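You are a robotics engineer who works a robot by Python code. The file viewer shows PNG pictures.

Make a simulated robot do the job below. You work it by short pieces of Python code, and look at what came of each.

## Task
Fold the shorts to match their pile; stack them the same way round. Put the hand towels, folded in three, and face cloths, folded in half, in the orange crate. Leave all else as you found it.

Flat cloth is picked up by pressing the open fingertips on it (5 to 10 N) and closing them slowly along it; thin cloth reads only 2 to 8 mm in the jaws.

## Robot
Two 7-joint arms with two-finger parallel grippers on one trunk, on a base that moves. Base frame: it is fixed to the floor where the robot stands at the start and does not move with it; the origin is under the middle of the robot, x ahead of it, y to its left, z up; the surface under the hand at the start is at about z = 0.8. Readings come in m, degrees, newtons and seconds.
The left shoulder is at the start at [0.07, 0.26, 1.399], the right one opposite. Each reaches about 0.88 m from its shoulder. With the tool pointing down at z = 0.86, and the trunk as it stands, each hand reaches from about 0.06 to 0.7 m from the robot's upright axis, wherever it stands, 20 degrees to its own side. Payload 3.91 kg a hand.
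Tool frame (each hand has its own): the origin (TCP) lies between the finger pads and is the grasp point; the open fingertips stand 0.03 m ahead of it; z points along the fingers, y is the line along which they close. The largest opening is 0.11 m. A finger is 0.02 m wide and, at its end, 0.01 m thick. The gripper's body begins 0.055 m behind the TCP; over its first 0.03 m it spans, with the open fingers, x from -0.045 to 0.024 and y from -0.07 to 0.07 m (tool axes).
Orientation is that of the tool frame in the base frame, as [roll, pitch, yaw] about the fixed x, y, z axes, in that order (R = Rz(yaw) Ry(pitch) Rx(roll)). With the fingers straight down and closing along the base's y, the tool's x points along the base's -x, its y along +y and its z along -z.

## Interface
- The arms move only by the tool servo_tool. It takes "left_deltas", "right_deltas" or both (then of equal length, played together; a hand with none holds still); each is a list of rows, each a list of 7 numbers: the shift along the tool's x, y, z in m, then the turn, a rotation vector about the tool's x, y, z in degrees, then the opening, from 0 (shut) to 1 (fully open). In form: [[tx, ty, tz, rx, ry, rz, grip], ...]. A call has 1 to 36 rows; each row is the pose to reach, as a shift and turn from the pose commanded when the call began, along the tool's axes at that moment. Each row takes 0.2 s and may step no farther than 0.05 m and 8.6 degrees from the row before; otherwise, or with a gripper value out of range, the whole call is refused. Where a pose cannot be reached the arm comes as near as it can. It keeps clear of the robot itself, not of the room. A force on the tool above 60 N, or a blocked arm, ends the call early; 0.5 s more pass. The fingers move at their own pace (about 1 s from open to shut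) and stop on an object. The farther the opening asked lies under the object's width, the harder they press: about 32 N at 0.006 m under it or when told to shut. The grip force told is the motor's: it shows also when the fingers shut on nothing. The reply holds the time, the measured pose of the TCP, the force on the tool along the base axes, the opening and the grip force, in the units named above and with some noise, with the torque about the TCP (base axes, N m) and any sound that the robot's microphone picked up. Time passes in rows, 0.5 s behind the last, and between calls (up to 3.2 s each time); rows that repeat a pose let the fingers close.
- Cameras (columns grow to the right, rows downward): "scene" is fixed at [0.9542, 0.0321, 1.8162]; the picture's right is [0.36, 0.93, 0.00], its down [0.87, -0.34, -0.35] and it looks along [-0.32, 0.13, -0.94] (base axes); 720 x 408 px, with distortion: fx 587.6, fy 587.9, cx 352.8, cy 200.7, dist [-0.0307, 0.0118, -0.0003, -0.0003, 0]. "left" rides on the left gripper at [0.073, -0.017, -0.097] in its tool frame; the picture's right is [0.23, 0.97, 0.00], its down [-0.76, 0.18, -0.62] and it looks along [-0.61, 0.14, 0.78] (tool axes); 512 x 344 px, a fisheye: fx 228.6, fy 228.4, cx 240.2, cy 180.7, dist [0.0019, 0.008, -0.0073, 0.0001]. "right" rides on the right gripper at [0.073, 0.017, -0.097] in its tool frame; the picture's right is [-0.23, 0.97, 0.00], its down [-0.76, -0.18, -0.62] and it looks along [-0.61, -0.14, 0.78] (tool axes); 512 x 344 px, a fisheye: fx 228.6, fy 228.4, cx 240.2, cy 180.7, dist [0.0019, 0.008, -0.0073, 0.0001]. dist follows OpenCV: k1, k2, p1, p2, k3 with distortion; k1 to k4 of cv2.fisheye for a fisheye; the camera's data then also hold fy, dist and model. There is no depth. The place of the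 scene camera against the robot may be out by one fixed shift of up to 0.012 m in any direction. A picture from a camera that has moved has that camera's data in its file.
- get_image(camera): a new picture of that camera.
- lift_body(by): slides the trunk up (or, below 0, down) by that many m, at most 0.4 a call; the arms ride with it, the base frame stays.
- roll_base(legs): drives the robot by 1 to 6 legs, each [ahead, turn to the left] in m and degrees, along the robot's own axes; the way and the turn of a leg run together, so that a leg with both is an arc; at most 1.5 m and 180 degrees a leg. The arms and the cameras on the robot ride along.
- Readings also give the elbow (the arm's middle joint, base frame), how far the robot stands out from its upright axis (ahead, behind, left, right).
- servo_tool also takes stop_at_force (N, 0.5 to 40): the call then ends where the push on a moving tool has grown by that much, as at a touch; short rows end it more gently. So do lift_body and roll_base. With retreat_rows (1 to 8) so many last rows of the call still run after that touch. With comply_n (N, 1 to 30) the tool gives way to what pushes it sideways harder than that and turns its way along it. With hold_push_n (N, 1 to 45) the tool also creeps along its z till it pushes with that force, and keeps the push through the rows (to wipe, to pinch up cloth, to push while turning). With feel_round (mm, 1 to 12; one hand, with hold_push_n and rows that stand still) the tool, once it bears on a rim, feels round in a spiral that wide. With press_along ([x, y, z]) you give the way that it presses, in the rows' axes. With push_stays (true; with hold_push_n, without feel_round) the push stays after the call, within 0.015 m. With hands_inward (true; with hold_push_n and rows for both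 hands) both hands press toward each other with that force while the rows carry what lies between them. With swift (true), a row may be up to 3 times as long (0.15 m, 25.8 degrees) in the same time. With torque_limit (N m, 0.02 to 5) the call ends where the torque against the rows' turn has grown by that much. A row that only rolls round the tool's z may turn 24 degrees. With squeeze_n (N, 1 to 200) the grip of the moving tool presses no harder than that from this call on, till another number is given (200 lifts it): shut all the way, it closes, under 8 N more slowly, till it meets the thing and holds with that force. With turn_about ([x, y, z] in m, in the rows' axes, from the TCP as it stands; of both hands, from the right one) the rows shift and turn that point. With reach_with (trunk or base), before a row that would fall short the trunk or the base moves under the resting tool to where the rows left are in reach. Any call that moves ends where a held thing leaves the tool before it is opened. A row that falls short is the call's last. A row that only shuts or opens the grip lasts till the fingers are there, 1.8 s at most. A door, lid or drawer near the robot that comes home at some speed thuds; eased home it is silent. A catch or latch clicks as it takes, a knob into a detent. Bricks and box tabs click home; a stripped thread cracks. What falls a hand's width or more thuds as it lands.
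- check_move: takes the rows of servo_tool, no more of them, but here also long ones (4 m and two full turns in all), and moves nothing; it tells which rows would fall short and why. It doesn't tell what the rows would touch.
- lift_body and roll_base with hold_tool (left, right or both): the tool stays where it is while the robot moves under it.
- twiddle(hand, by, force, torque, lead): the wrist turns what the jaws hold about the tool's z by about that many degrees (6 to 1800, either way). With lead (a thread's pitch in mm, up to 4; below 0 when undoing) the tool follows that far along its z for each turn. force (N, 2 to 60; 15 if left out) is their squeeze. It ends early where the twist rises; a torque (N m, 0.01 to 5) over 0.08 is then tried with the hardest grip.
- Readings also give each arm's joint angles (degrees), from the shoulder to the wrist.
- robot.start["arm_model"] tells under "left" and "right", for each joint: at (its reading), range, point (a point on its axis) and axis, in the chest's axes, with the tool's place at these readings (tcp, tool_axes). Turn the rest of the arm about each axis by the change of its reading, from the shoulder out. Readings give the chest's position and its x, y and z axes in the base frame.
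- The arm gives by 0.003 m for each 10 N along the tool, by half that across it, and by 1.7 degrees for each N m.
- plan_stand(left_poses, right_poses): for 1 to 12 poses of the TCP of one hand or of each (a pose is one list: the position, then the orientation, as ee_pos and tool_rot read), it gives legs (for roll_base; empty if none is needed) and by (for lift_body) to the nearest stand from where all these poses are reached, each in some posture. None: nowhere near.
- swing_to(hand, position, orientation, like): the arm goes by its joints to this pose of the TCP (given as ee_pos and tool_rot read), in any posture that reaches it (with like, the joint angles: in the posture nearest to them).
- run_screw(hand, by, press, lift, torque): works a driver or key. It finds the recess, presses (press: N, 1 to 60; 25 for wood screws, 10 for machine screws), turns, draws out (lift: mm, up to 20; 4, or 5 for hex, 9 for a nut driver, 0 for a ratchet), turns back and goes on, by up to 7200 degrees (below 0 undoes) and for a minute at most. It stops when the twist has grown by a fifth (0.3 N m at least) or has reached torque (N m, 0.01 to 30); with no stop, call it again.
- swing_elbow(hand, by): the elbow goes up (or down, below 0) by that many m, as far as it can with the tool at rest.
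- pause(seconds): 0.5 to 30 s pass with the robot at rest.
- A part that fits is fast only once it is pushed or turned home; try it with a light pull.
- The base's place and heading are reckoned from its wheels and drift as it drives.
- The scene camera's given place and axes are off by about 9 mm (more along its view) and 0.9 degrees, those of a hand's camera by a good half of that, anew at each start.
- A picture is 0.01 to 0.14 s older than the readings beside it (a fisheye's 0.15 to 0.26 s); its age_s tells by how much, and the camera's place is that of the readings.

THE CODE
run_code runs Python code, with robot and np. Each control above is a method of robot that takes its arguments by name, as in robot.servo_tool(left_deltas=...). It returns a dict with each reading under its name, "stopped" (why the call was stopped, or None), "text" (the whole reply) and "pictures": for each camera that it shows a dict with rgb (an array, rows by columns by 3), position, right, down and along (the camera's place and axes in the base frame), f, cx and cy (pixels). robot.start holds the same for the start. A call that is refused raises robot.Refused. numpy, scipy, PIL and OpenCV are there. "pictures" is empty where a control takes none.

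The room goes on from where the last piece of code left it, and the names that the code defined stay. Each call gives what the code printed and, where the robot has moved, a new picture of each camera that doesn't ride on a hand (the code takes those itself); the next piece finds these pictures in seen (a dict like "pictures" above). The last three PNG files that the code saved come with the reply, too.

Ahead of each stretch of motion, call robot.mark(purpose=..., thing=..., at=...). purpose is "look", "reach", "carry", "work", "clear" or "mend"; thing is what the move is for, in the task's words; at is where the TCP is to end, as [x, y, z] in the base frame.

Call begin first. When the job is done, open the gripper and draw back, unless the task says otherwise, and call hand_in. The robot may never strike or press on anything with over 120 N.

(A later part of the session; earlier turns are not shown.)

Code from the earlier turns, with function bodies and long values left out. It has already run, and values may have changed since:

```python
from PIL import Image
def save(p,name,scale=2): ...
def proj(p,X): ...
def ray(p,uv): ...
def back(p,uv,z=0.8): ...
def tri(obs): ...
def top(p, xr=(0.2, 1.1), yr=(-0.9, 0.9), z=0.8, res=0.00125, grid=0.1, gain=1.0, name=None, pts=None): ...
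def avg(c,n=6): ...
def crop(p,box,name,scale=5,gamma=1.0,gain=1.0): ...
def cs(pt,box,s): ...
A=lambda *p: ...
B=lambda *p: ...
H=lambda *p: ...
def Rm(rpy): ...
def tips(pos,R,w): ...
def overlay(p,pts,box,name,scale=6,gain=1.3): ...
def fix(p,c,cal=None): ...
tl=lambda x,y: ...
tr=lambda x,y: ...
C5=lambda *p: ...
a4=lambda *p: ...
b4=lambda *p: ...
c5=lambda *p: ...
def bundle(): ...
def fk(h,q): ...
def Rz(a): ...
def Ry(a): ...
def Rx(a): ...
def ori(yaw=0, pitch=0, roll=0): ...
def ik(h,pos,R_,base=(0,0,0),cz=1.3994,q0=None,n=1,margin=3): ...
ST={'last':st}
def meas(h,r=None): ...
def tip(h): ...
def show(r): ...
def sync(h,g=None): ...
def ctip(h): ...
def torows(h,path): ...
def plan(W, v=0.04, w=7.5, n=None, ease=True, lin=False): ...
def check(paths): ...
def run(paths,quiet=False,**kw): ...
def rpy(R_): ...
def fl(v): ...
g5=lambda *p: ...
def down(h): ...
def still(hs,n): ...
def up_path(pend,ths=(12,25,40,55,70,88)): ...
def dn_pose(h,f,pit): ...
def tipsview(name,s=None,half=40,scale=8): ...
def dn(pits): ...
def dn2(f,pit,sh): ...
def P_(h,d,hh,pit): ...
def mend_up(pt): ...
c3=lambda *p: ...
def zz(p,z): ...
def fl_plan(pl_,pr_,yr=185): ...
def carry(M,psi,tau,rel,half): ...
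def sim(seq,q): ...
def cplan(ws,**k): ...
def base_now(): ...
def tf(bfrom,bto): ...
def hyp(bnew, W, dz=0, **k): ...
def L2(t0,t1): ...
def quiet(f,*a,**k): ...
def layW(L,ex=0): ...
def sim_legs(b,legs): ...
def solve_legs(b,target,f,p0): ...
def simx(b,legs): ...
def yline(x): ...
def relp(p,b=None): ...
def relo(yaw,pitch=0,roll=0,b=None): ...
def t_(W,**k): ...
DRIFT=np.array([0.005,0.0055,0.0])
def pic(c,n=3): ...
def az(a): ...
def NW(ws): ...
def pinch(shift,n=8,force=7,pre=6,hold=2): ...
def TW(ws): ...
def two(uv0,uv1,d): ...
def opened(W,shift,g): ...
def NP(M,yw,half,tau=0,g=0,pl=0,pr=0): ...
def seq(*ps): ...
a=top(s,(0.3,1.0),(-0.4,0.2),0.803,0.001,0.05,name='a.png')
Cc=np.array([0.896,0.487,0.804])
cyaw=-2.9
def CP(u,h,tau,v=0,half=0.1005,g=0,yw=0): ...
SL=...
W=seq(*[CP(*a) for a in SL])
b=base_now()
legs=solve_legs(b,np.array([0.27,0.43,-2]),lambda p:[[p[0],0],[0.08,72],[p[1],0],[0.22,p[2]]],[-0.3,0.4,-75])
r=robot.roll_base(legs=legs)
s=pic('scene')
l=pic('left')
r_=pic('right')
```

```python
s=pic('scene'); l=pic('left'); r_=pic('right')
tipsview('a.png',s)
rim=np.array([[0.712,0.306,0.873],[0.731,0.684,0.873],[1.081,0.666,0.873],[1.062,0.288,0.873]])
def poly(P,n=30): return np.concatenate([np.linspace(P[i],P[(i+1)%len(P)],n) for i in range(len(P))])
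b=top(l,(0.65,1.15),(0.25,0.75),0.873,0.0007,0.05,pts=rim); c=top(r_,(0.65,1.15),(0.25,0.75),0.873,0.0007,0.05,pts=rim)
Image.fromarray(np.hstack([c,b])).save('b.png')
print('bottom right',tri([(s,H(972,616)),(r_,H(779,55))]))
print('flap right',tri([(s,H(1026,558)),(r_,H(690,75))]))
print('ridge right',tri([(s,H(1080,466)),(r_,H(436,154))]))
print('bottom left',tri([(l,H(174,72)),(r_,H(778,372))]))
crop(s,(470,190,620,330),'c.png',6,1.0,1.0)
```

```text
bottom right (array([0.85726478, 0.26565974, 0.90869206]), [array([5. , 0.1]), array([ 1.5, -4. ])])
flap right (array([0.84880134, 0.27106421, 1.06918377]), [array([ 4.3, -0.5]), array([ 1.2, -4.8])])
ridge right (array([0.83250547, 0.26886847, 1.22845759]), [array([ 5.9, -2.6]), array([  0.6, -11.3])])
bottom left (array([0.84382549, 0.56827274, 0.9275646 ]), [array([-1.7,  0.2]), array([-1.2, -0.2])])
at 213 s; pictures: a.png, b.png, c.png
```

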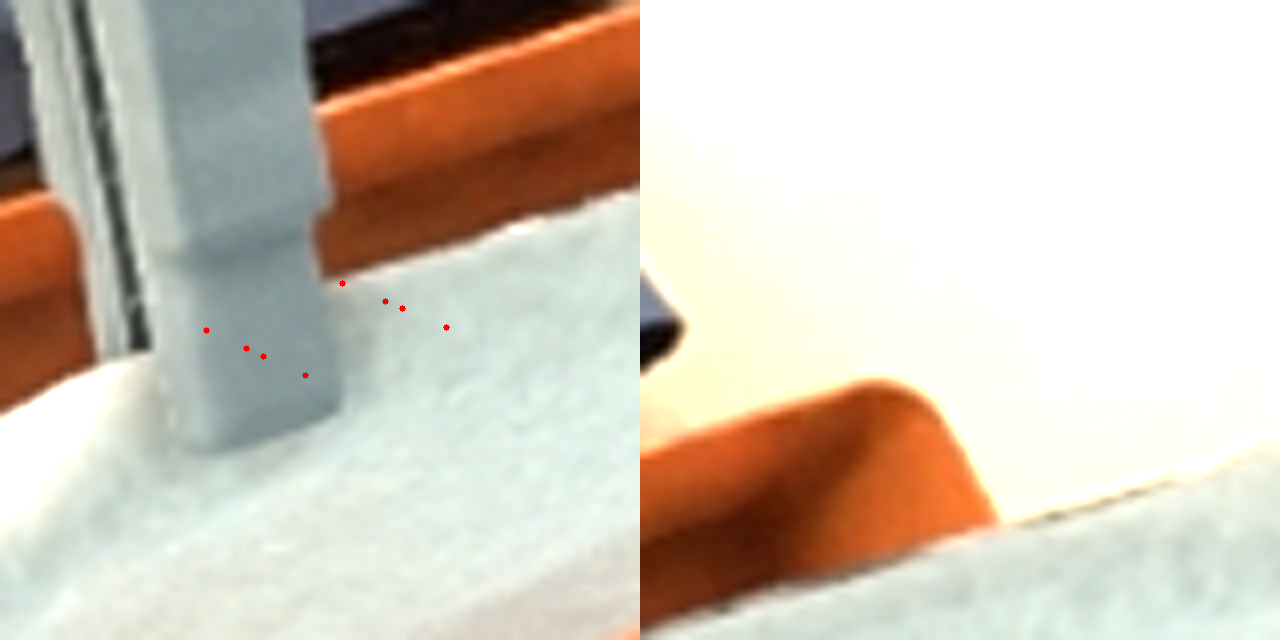

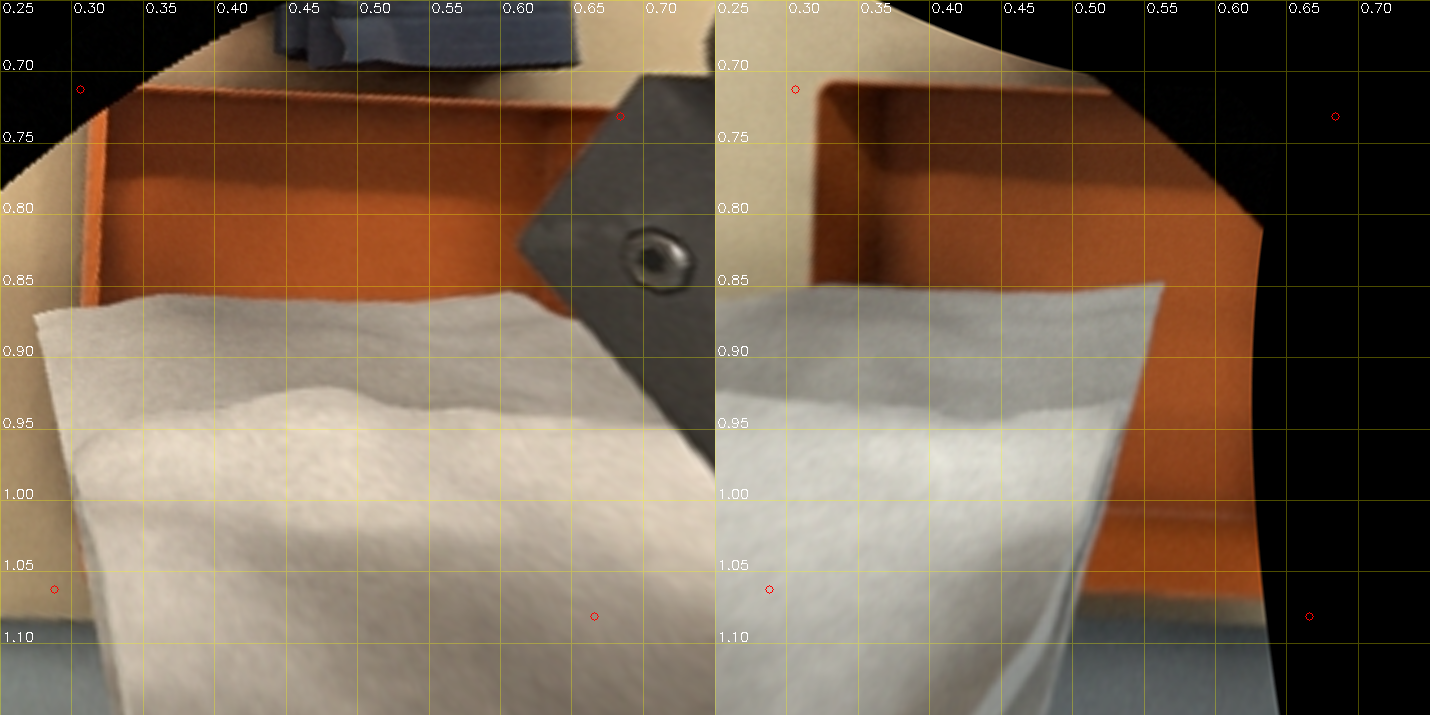

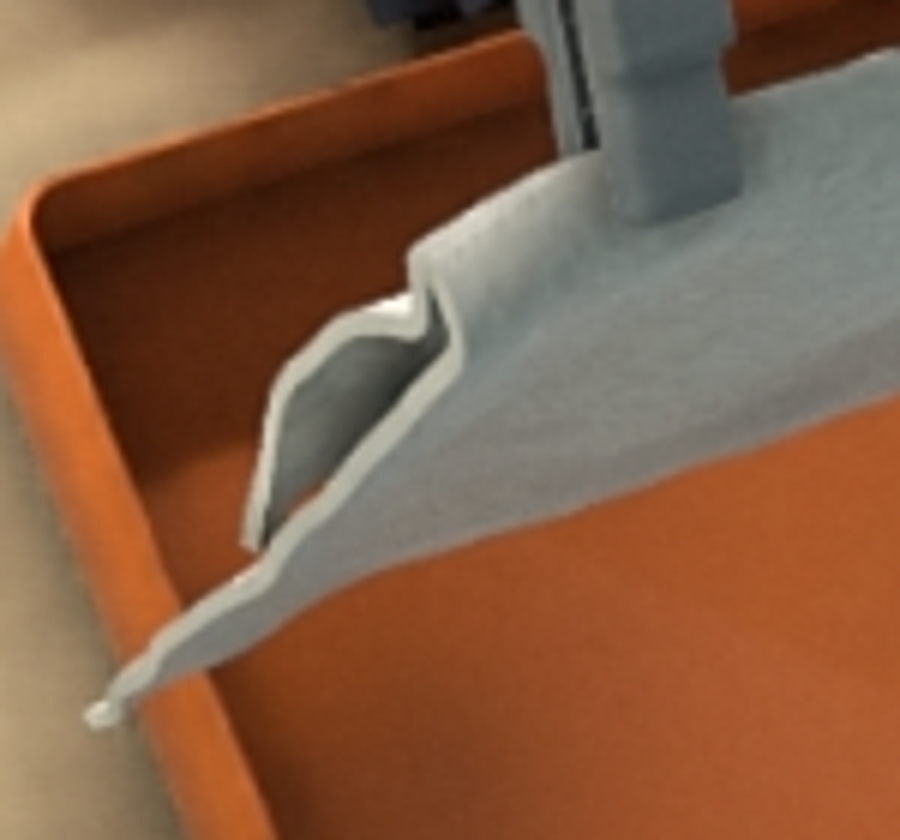

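```python
p,R_=meas('right'); T=tips(p,R_,ST['last']['right_grip_width']); c=proj(s,T).mean(0); print(T.round(4),proj(s,T).round(1))
Tm=T.mean(0); d=back(s,[c+[-12.6,10.2]],Tm[2])[0]-Tm; print(d)
DRIFT=DRIFT+np.array([d[0],d[1],0])[:len(DRIFT)]; print(DRIFT)
Cc_scene=np.array([0.896+0.005,0.487+0.0055,0.804]); Cc=Cc_scene-DRIFT; print(Cc)
s=pic('scene')
print('bottom right',tri([(s,H(972,616)),(r_,H(779,55))]))
print('flap right',tri([(s,H(1026,558)),(r_,H(690,75))]))
print('ridge right',tri([(s,H(1080,466)),(r_,H(436,154))]))
```

```text
[[0.8332 0.3308 1.2334]
 [0.8389 0.3306 1.2416]
 [0.8326 0.3108 1.2334]
 [0.8383 0.3106 1.2416]
 [0.831  0.3308 1.2302]
 [0.8252 0.331  1.222 ]
 [0.8303 0.3108 1.2302]
 [0.8246 0.311  1.222 ]] [[600.8 209.1]
 [606.3 211.4]
 [583.4 215. ]
 [588.7 217.5]
 [598.6 208.2]
 [593.3 206. ]
 [581.4 214.1]
 [576.3 211.8]]
[ 0.00530855 -0.01748965  0.        ]
[ 0.01030855 -0.01198965  0.        ]
[0.89069145 0.50448965 0.804     ]
bottom right (array([0.85153479, 0.27069544, 0.93231105]), [array([0.5, 0. ]), array([ 0.2, -0.4])])
flap right (array([0.84338988, 0.27663364, 1.08331502]), [array([-1.6,  0.2]), array([-0.5,  1.8])])
ridge right (array([0.82849605, 0.27563437, 1.23351007]), [array([-1.5,  0.7]), array([-0.2,  3. ])])
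at 213 s; pictures: none, as the robot has not moved
```

```python
SL1=[(-0.055,0.385,54),(-0.04,0.32,52),(0.0,0.288,50),(0.04,0.268,50),(0.10,0.215,50),(0.152,0.167,50)]
SL2=[(0.115,0.138,46),(0.06,0.085,38),(0.0,0.025,30)]
W1=seq(*[CP(*a) for a in SL1]); W12=seq(*[CP(*a) for a in SL1+SL2])
txt=t_(W12,v=0.025); print(txt)
if txt.startswith('every'):
    robot.mark(purpose='work',thing='hand towel',at=fl(Cc+[0,0,0.05]))
    r=run(plan(W1,v=0.022))
    s=pic('scene'); crop(s,(440,130,720,408),'a.png',4,1.0,1.0)
    l=pic('left',1); r_=pic('right',1)
    save(l,'b.png',2); save(r_,'c.png',2)
```

```text
every row is in reach
t=218.2 stopped: None base [0.2706, 0.4267, -1.9] chest z 1.3991
  left tip [1.0467 0.5961 0.9713] rot [129.9, -0.2, 87.1] F [0.0, -0.4, 0.0] w 0.0055 gf 3.1 q [40.2, 15.6, -42.3, 68.2, -7.7, -49.6, -40.4] el [0.61, 0.761, 1.131]
  right tip [1.037  0.3952 0.9713] rot [-129.7, 0.2, -92.8] F [-0.6, -0.2, -0.7] w 0.0039 gf 31.6 q [76.1, -8.6, -122.3, 45.1, -32.3, -33.4, 55.7] el [0.692, 0.238, 1.294]
  > left joints allow a turn about the tool's z of: [230.0, -120.0]
  > right joints allow a turn about the tool's z of: [240.0, -250.0]
at 218 s; pictures: scene, a.png, b.png, c.png
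```

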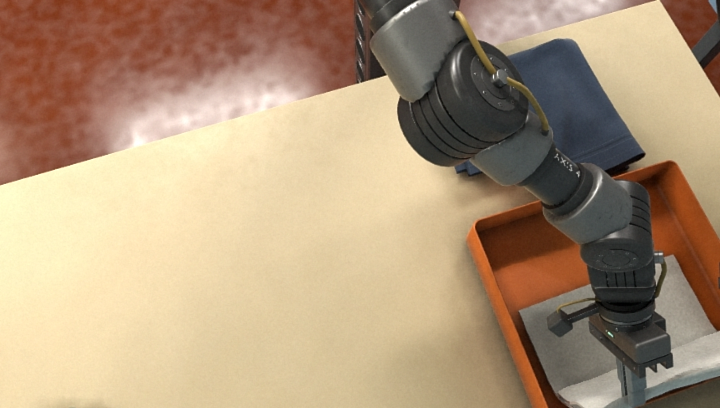

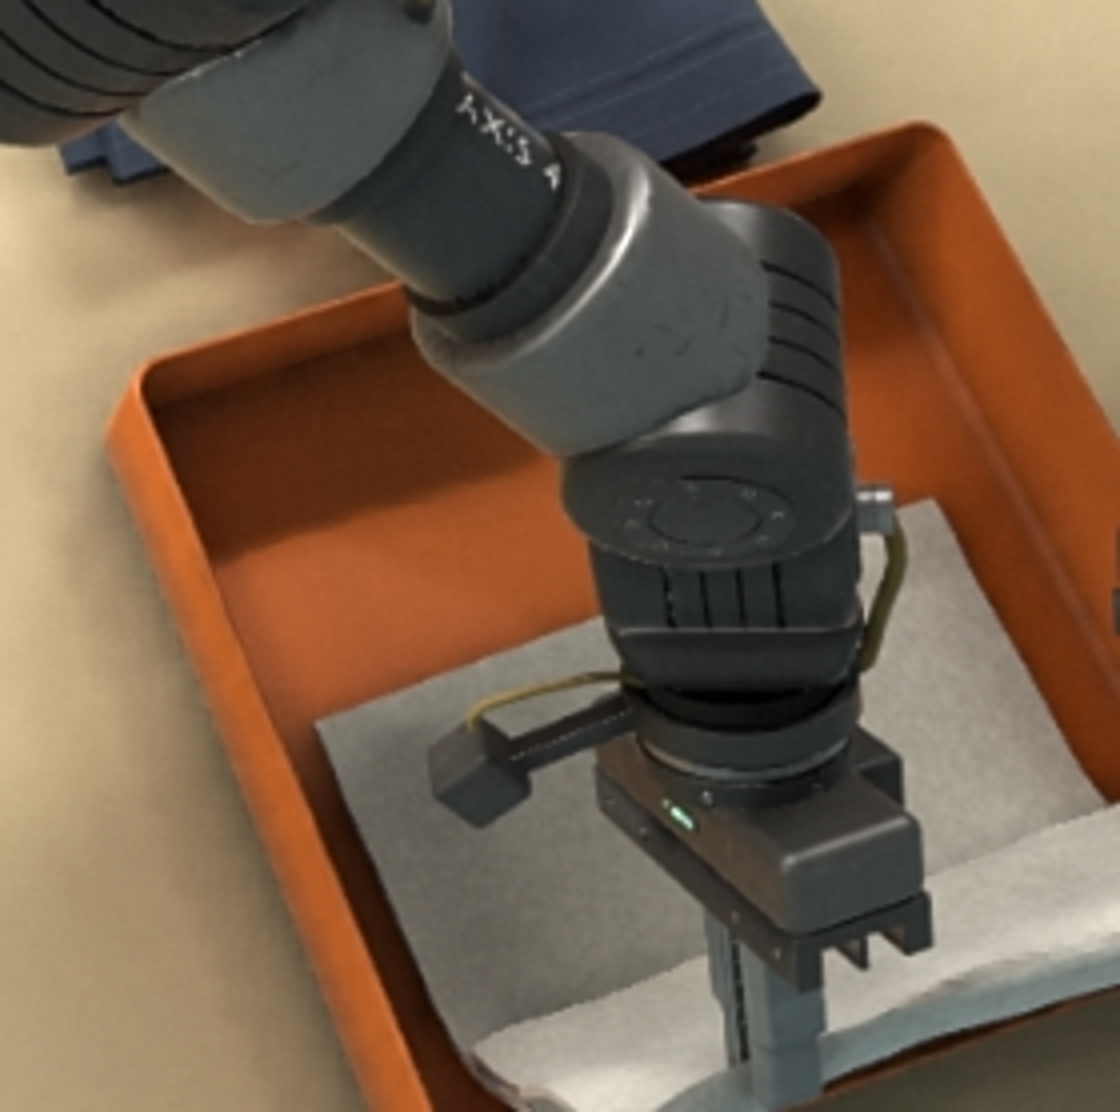

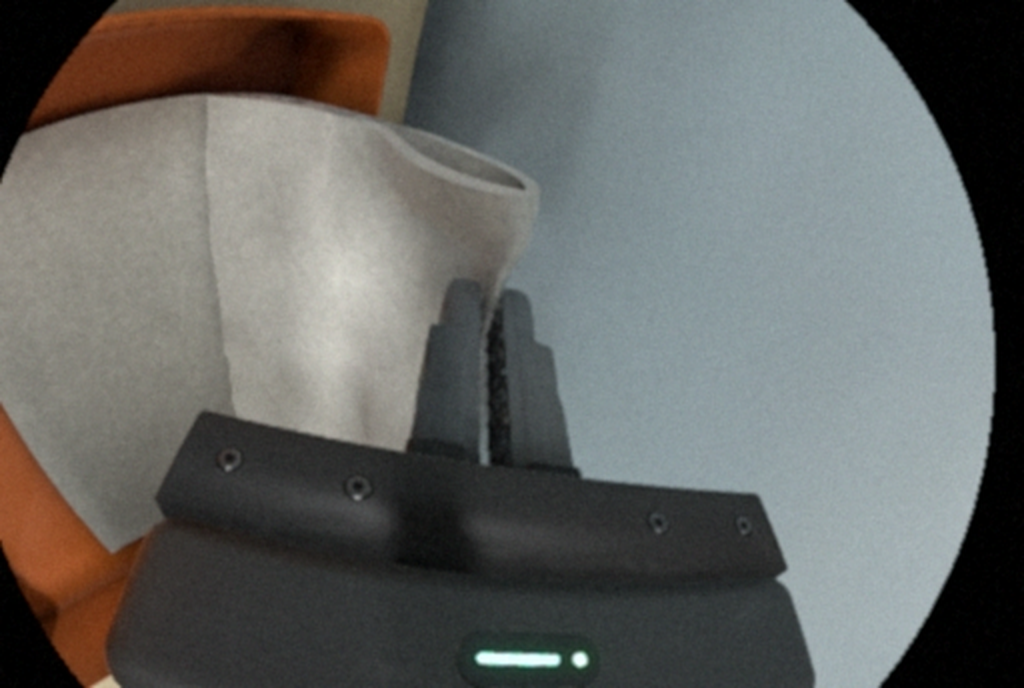

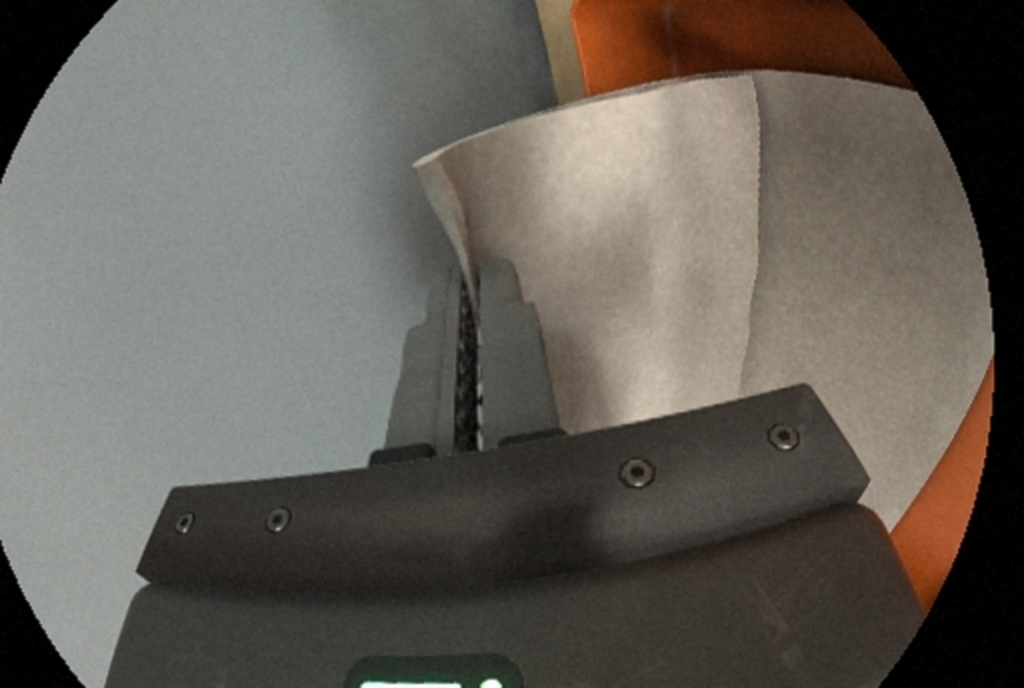

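```python
s=pic('scene'); l=pic('left'); r_=pic('right')
def uvh(P): return ((np.array(P)-Cc)@Rz(cyaw)).round(4)
o=(440,130)
print('end',uvh(back(s,[cs((316,721),o,4),cs((935,498),o,4)],0.807)))
q=tri([(s,cs((468,1048),o,4)),(r_,H(752,76))]); print('flap right',uvh(q[0]),q[1])
print('tips',uvh(tip('left')),uvh(tip('right')))
# left flap corner on the plane v=+0.148
def onplane(p,uv,n,d):
    a=back(p,[uv],0.0)[0]; o_=p['position']; t=(d-n@(o_-Cc))/(n@(a-o_)); return o_+t*(a-o_)
nv=Rz(cyaw)@[0,1,0]
print('flap left',uvh(onplane(l,H(208,95),nv,0.148)))
for uv in [(25,133),(100,110),(160,98),(260,97),(330,108),(400,126),(470,152),(535,185)]: print(uvh(onplane(l,H(*uv),nv,0.148)))
for uv in [(915,92),(830,76),(752,72),(680,78),(600,96),(520,120),(440,150)]: print(uvh(onplane(r_,H(*uv),nv,-0.148)))
```

```text
end [[-0.02   -0.1531  0.003 ]
 [-0.0265  0.1442  0.003 ]]
flap right [ 0.1222 -0.1467  0.0076] [array([0.6, 0.2]), array([ 0.5, -0.7])]
tips [0.1512 0.0994 0.1673] [ 0.1516 -0.1017  0.1673]
flap left [0.1099 0.148  0.0202]
[0.0253 0.148  0.0237]
[0.06   0.148  0.0133]
[0.0893 0.148  0.0094]
[0.1274 0.148  0.0408]
[0.1412 0.148  0.0775]
[0.1478 0.148  0.1131]
[0.1477 0.148  0.1465]
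[0.1423 0.148  0.1748]
[ 0.0444 -0.148  -0.0266]
[ 0.0887 -0.148  -0.0179]
[ 0.1224 -0.148   0.0083]
[ 0.1412 -0.148   0.0483]
[ 0.147  -0.148   0.0989]
[ 0.1496 -0.148   0.1365]
[ 0.1503 -0.148   0.1665]
at 218 s; pictures: none, as the robot has not moved
```

```python
SLa=[(0.172,0.176,50),(0.14,0.159,48),(0.105,0.144,44),(0.08,0.126,41)]
SLb=[(0.055,0.103,38),(0.025,0.065,34),(0.005,0.026,30)]
txt=t_(seq(*[CP(*a) for a in SLa+SLb]),v=0.02); print(txt)
def prof(h,uvs,v):
    p=l if h=='left' else r_
    return np.array([uvh(onplane(p,H(*uv),nv,v)) for uv in uvs])
if txt.startswith('every'):
    r=run(plan(seq(*[CP(*a) for a in SLa]),v=0.018))
    s=pic('scene'); crop(s,(440,130,720,408),'a.png',4,1.0,1.0)
    l=pic('left',2); r_=pic('right',2)
    save(l,'b.png',2); save(r_,'c.png',2)
```

```text
every row is in reach
t=220.6 stopped: None base [0.2706, 0.4267, -1.9] chest z 1.4004
  left tip [0.975  0.6    0.9303] rot [138.9, -0.2, 87.1] F [0.0, -0.2, 0.5] w 0.0055 gf 3.3 q [32.3, 17.3, -37.5, 78.1, -16.6, -59.1, -36.4] el [0.571, 0.7751, 1.104]
  right tip [0.9652 0.3993 0.9299] rot [-138.9, 0.1, -92.8] F [-0.3, -0.6, -0.4] w 0.0039 gf 32.5 q [74.5, -5.4, -118.1, 56.7, -40.9, -36.4, 61.1] el [0.692, 0.218, 1.286]
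  > left joints allow a turn about the tool's z of: [240.0, -120.0]
  > right joints allow a turn about the tool's z of: [250.0, -260.0]
at 221 s; pictures: scene, a.png, b.png, c.png
```

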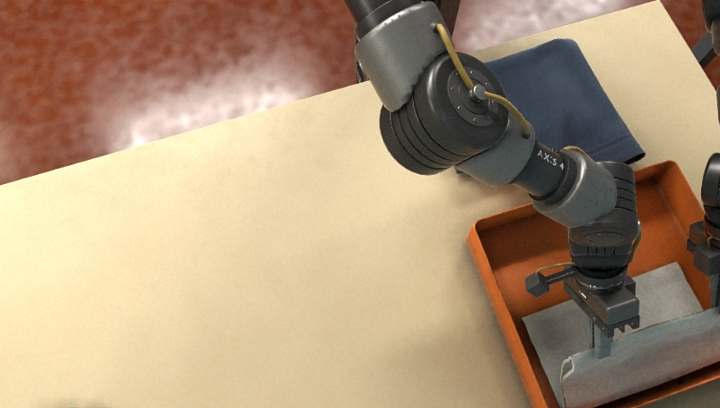

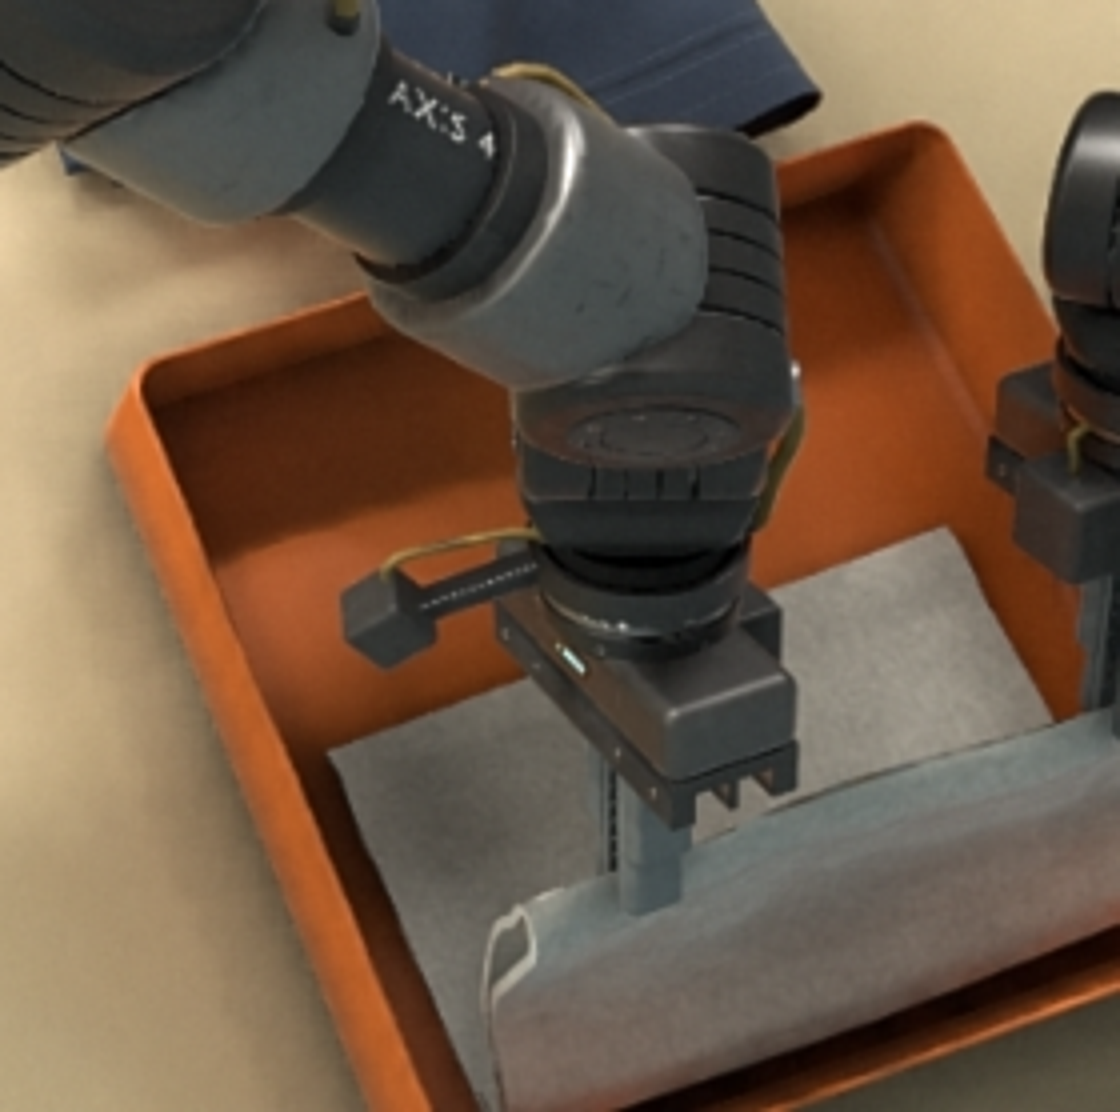

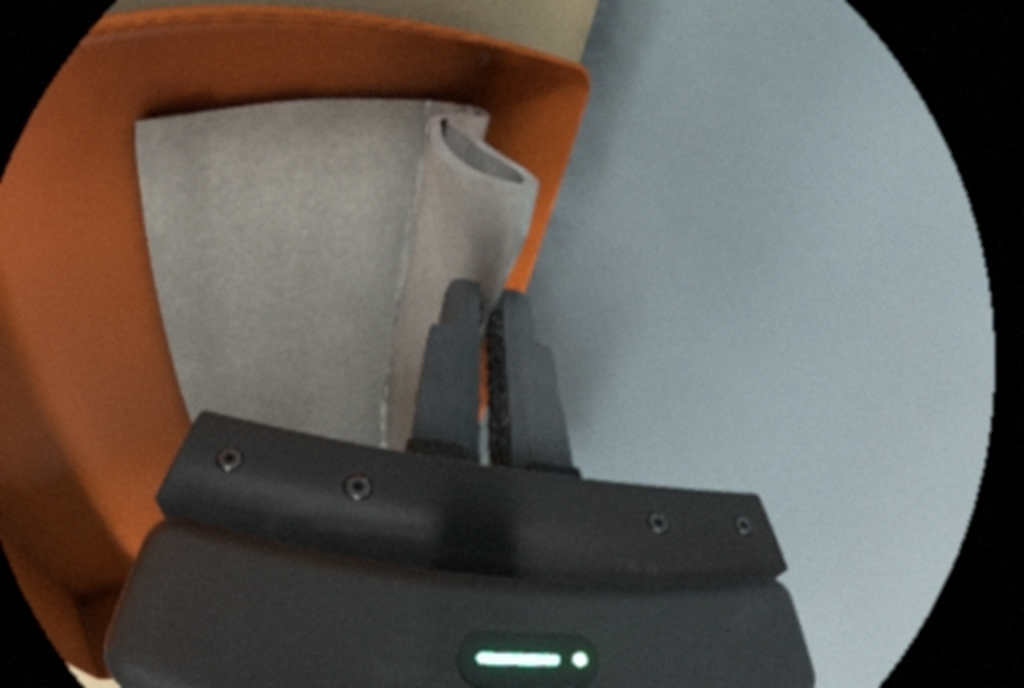

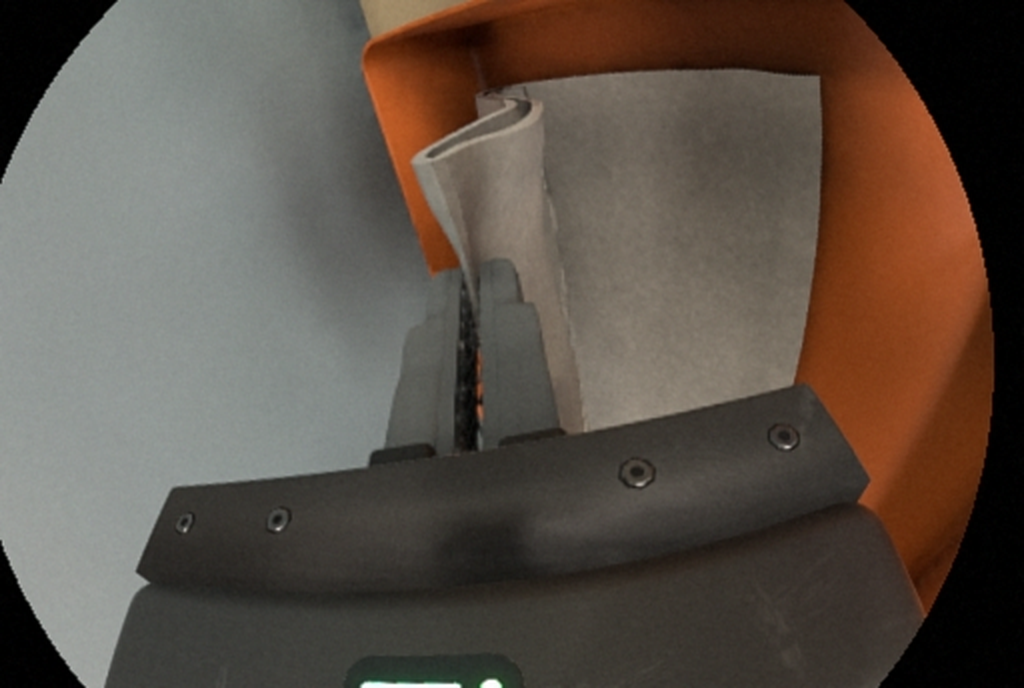

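```python
l=pic('left',6); r_=pic('right',6); s=pic('scene')
a=crop(l,(190,35,280,110),None,7,1.0,1.2); b=crop(r_,(200,30,290,105),None,7,1.0,1.2)
print(type(a))
crop(l,(190,35,280,110),'a.png',10,1.0,1.2); crop(r_,(200,30,290,105),'b.png',10,1.0,1.2)
print('end',uvh(back(s,[cs((328,750),o,4),cs((946,527),o,4)],0.807)))
print('flap edge L',uvh(back(l,[H(428,101),H(408,230),H(385,410)],0.811)))
print('flap edge R',uvh(back(r_,[H(525,88),H(548,190),H(570,320)],0.811)))
print(prof('left',[(137,122),(428,101),(488,113),(470,118),(440,116),(430,135),(470,180),(537,182)],0.147))
print(prof('right',[(818,76),(525,86),(478,97),(500,95),(535,100),(540,120),(480,145),(415,162)],-0.151))
```

```text
Traceback (most recent call last):
  File "code99", line 2, in <module>
    a=crop(l,(190,35,280,110),None,7,1.0,1.2); b=crop(r_,(200,30,290,105),None,7,1.0,1.2)
  File "code3", line 8, in crop
    im=Image.fromarray(im.astype(np.uint8)); im=im.resize((im.width*scale,im.height*scale),Image.BICUBIC); im.save(name)
                                                                                                           ~~~~~~~^^^^^^
ValueError: unknown file extension:
at 221 s; pictures: none, as the robot has not moved
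```

```python
crop(l,(190,35,280,110),'a.png',10,1.0,1.2); crop(r_,(200,30,290,105),'b.png',10,1.0,1.2)
print('end',uvh(back(s,[cs((328,750),o,4),cs((946,527),o,4)],0.807)))
print('flap edge L',uvh(back(l,[H(428,101),H(408,230),H(385,410)],0.811)))
print('flap edge R',uvh(back(r_,[H(525,88),H(548,190),H(570,320)],0.811)))
print(prof('left',[(137,122),(428,101),(488,113),(470,118),(440,116),(430,135),(470,180),(537,182)],0.147))
print(prof('right',[(818,76),(525,86),(478,97),(500,95),(535,100),(540,120),(480,145),(415,162)],-0.151))
```

```text
end [[-0.0071 -0.1531  0.003 ]
 [-0.0133  0.1425  0.003 ]]
flap edge L [[ 0.1256  0.1487  0.007 ]
 [ 0.1288  0.0708  0.007 ]
 [ 0.132  -0.0828  0.007 ]]
flap edge R [[ 0.1357 -0.1467  0.007 ]
 [ 0.1347 -0.0871  0.007 ]
 [ 0.135   0.0042  0.007 ]]
[[-0.0185  0.147   0.0287]
 [ 0.1339  0.147  -0.0045]
 [ 0.1607  0.147   0.0169]
 [ 0.1288  0.147   0.0391]
 [ 0.1094  0.147   0.0407]
 [ 0.0763  0.147   0.08  ]
 [ 0.0556  0.147   0.1276]
 [ 0.0799  0.147   0.1291]]
[[-0.0069 -0.151  -0.0049]
 [ 0.1147 -0.151   0.0347]
 [ 0.1279 -0.151   0.0523]
 [ 0.1123 -0.151   0.056 ]
 [ 0.0781 -0.151   0.0798]
 [ 0.0534 -0.151   0.1135]
 [ 0.0545 -0.151   0.1354]
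 [ 0.0653 -0.151   0.1454]]
at 221 s; pictures: a.png, b.png
```

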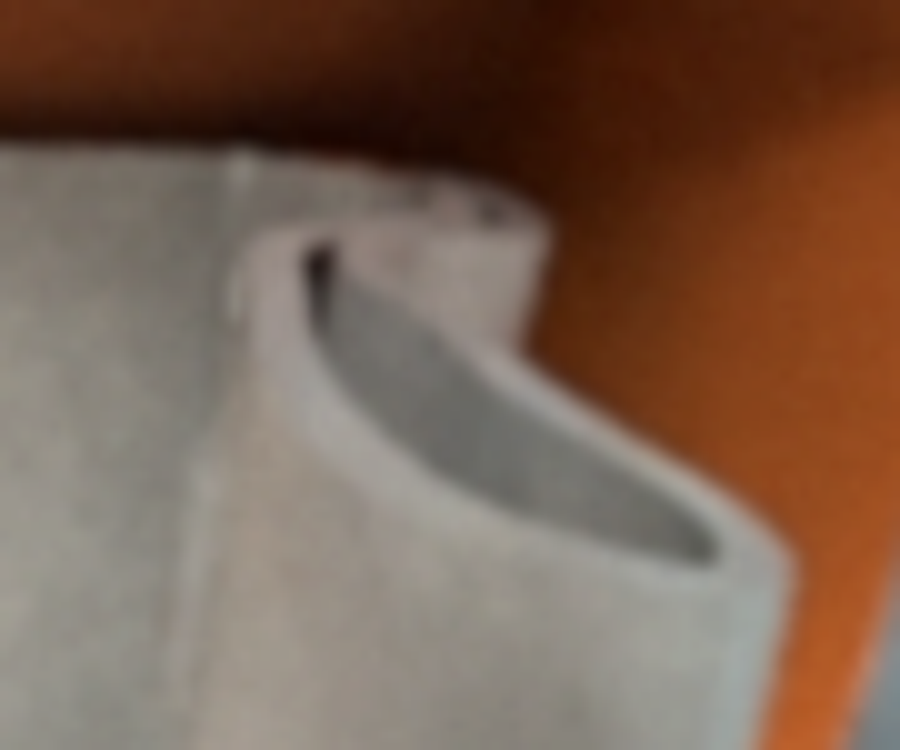

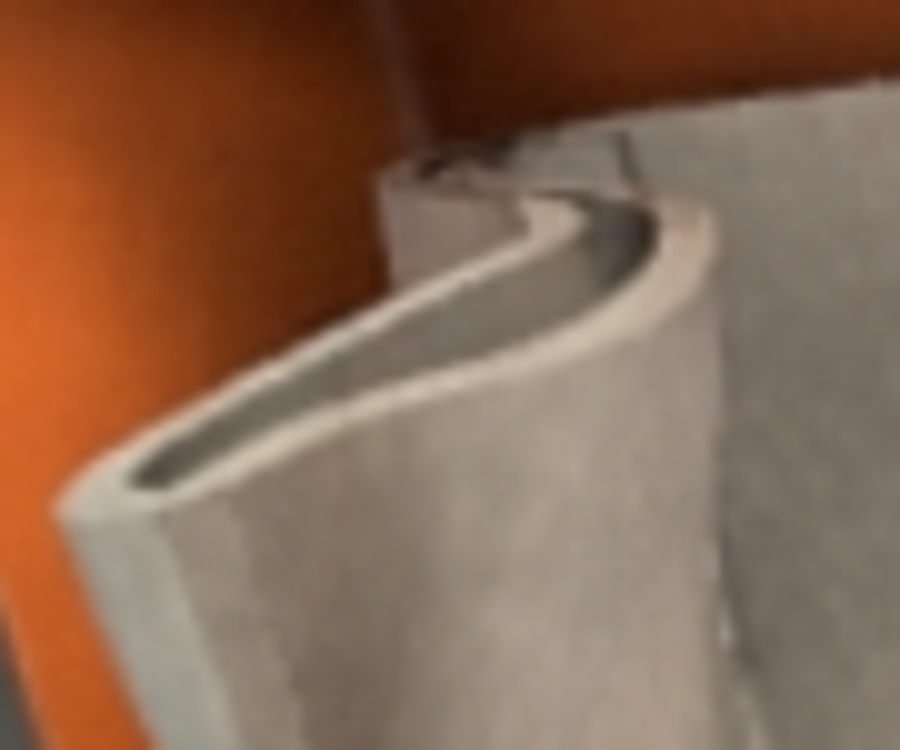

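```python
SLb=[(0.05,0.098,38),(0.012,0.06,35),(-0.018,0.032,32),(-0.03,0.021,32)]
W=seq(*[CP(*a) for a in SLb]); txt=t_(W,v=0.018); print(txt)
if txt.startswith('every'):
    r=run(plan(W,v=0.018))
    s=pic('scene'); crop(s,(440,130,720,408),'a.png',4,1.0,1.0)
    l=pic('left',4); r_=pic('right',4)
    save(l,'b.png',2); save(r_,'c.png',2)
```

```text
every row is in reach
t=223.9 stopped: None base [0.2706, 0.4267, -1.9] chest z 1.4
  left tip [0.865  0.6055 0.8253] rot [147.9, 0.0, 87.1] F [0.5, -0.4, 0.6] w 0.0037 gf 32.5 q [20.6, 20.0, -41.1, 82.0, -14.3, -58.9, -34.0] el [0.504, 0.793, 1.069]
  right tip [0.8545 0.4053 0.8252] rot [-148.1, 0.2, -92.9] F [-0.2, -0.4, 0.2] w 0.0039 gf 31.8 q [64.3, -4.8, -119.5, 61.4, -41.1, -40.1, 64.6] el [0.667, 0.215, 1.224]
  > left joints allow a turn about the tool's z of: [240.0, -120.0]
  > right joints allow a turn about the tool's z of: [240.0, -260.0]
at 224 s; pictures: scene, a.png, b.png, c.png
```

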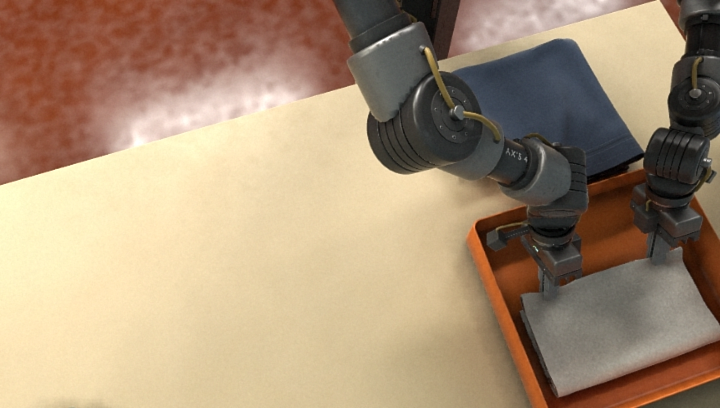

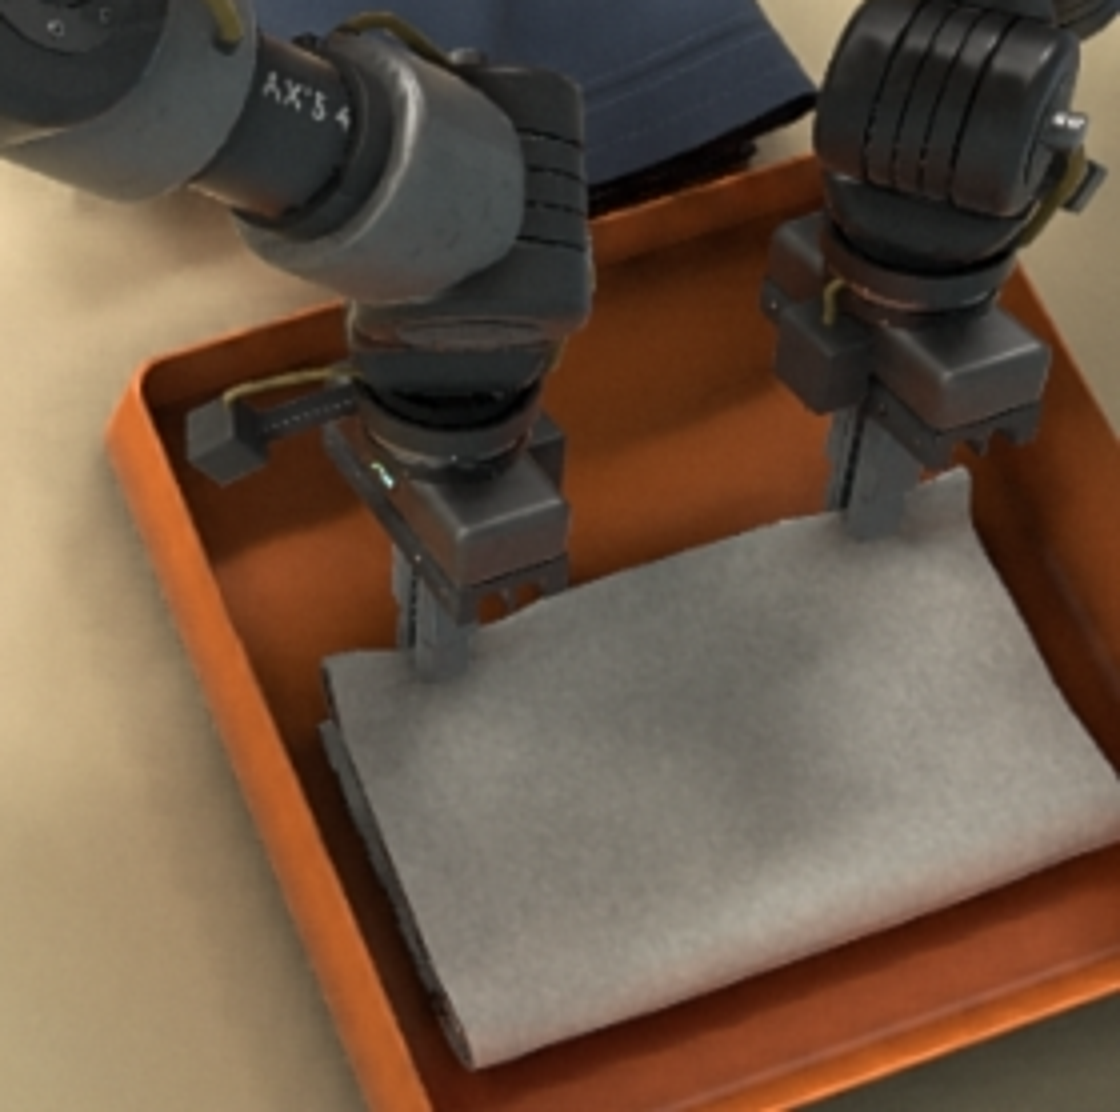

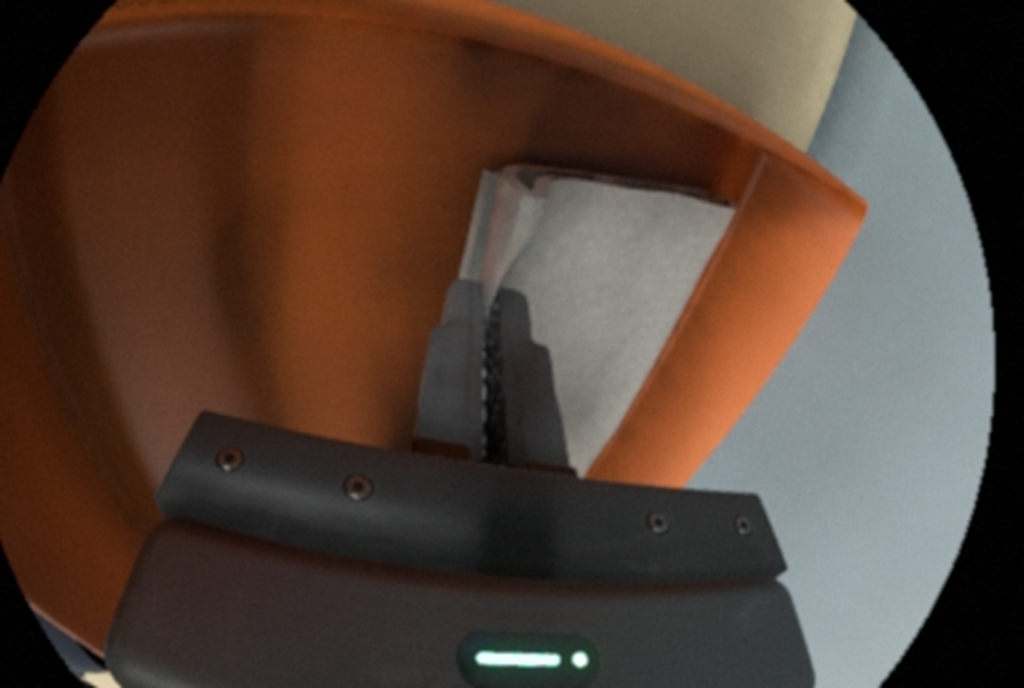

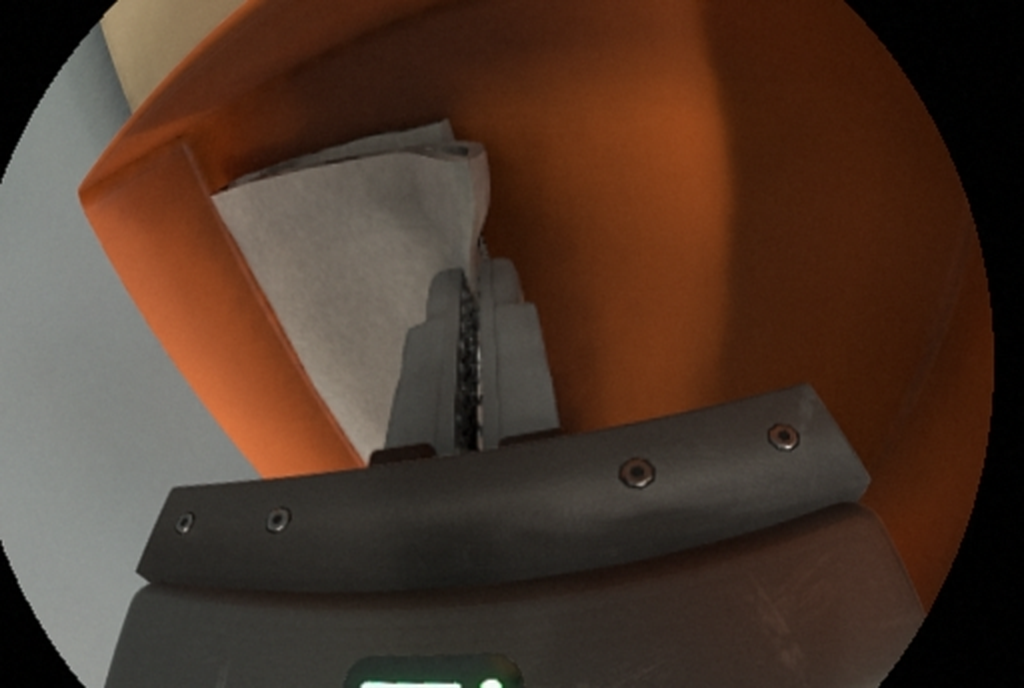

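```python
s=pic('scene',10); l=pic('left',10); r_=pic('right',10)
crop(s,(510,285,590,405),'a.png',9,1.0,1.5); crop(l,(230,70,380,125),'b.png',8,1.0,1.8); crop(r_,(95,50,255,115),'c.png',8,1.0,2.0)
print('end R',uvh(back(s,[cs((320,725),o,4)],0.807)),uvh(back(r_,[H(446,120)],0.807)),'end L',uvh(back(l,[H(485,172)],0.807)))
print('fold',uvh(back(s,[cs((475,1067),o,4),cs((1110,842),o,4)],0.815)))
print(tri([(s,cs((475,1064),o,4)),(r_,H(213,196))]))
```

```text
end R [[-0.0179 -0.1522  0.003 ]] [[-0.023  -0.1523  0.003 ]] end L [[-0.0339  0.1422  0.003 ]]
fold [[ 0.129  -0.1489  0.011 ]
 [ 0.1288  0.1386  0.011 ]]
(array([1.01071836, 0.34962963, 0.82005649]), [array([ 0.8, -0.2]), array([-0.2, -1.2])])
at 224 s; pictures: a.png, b.png, c.png
```

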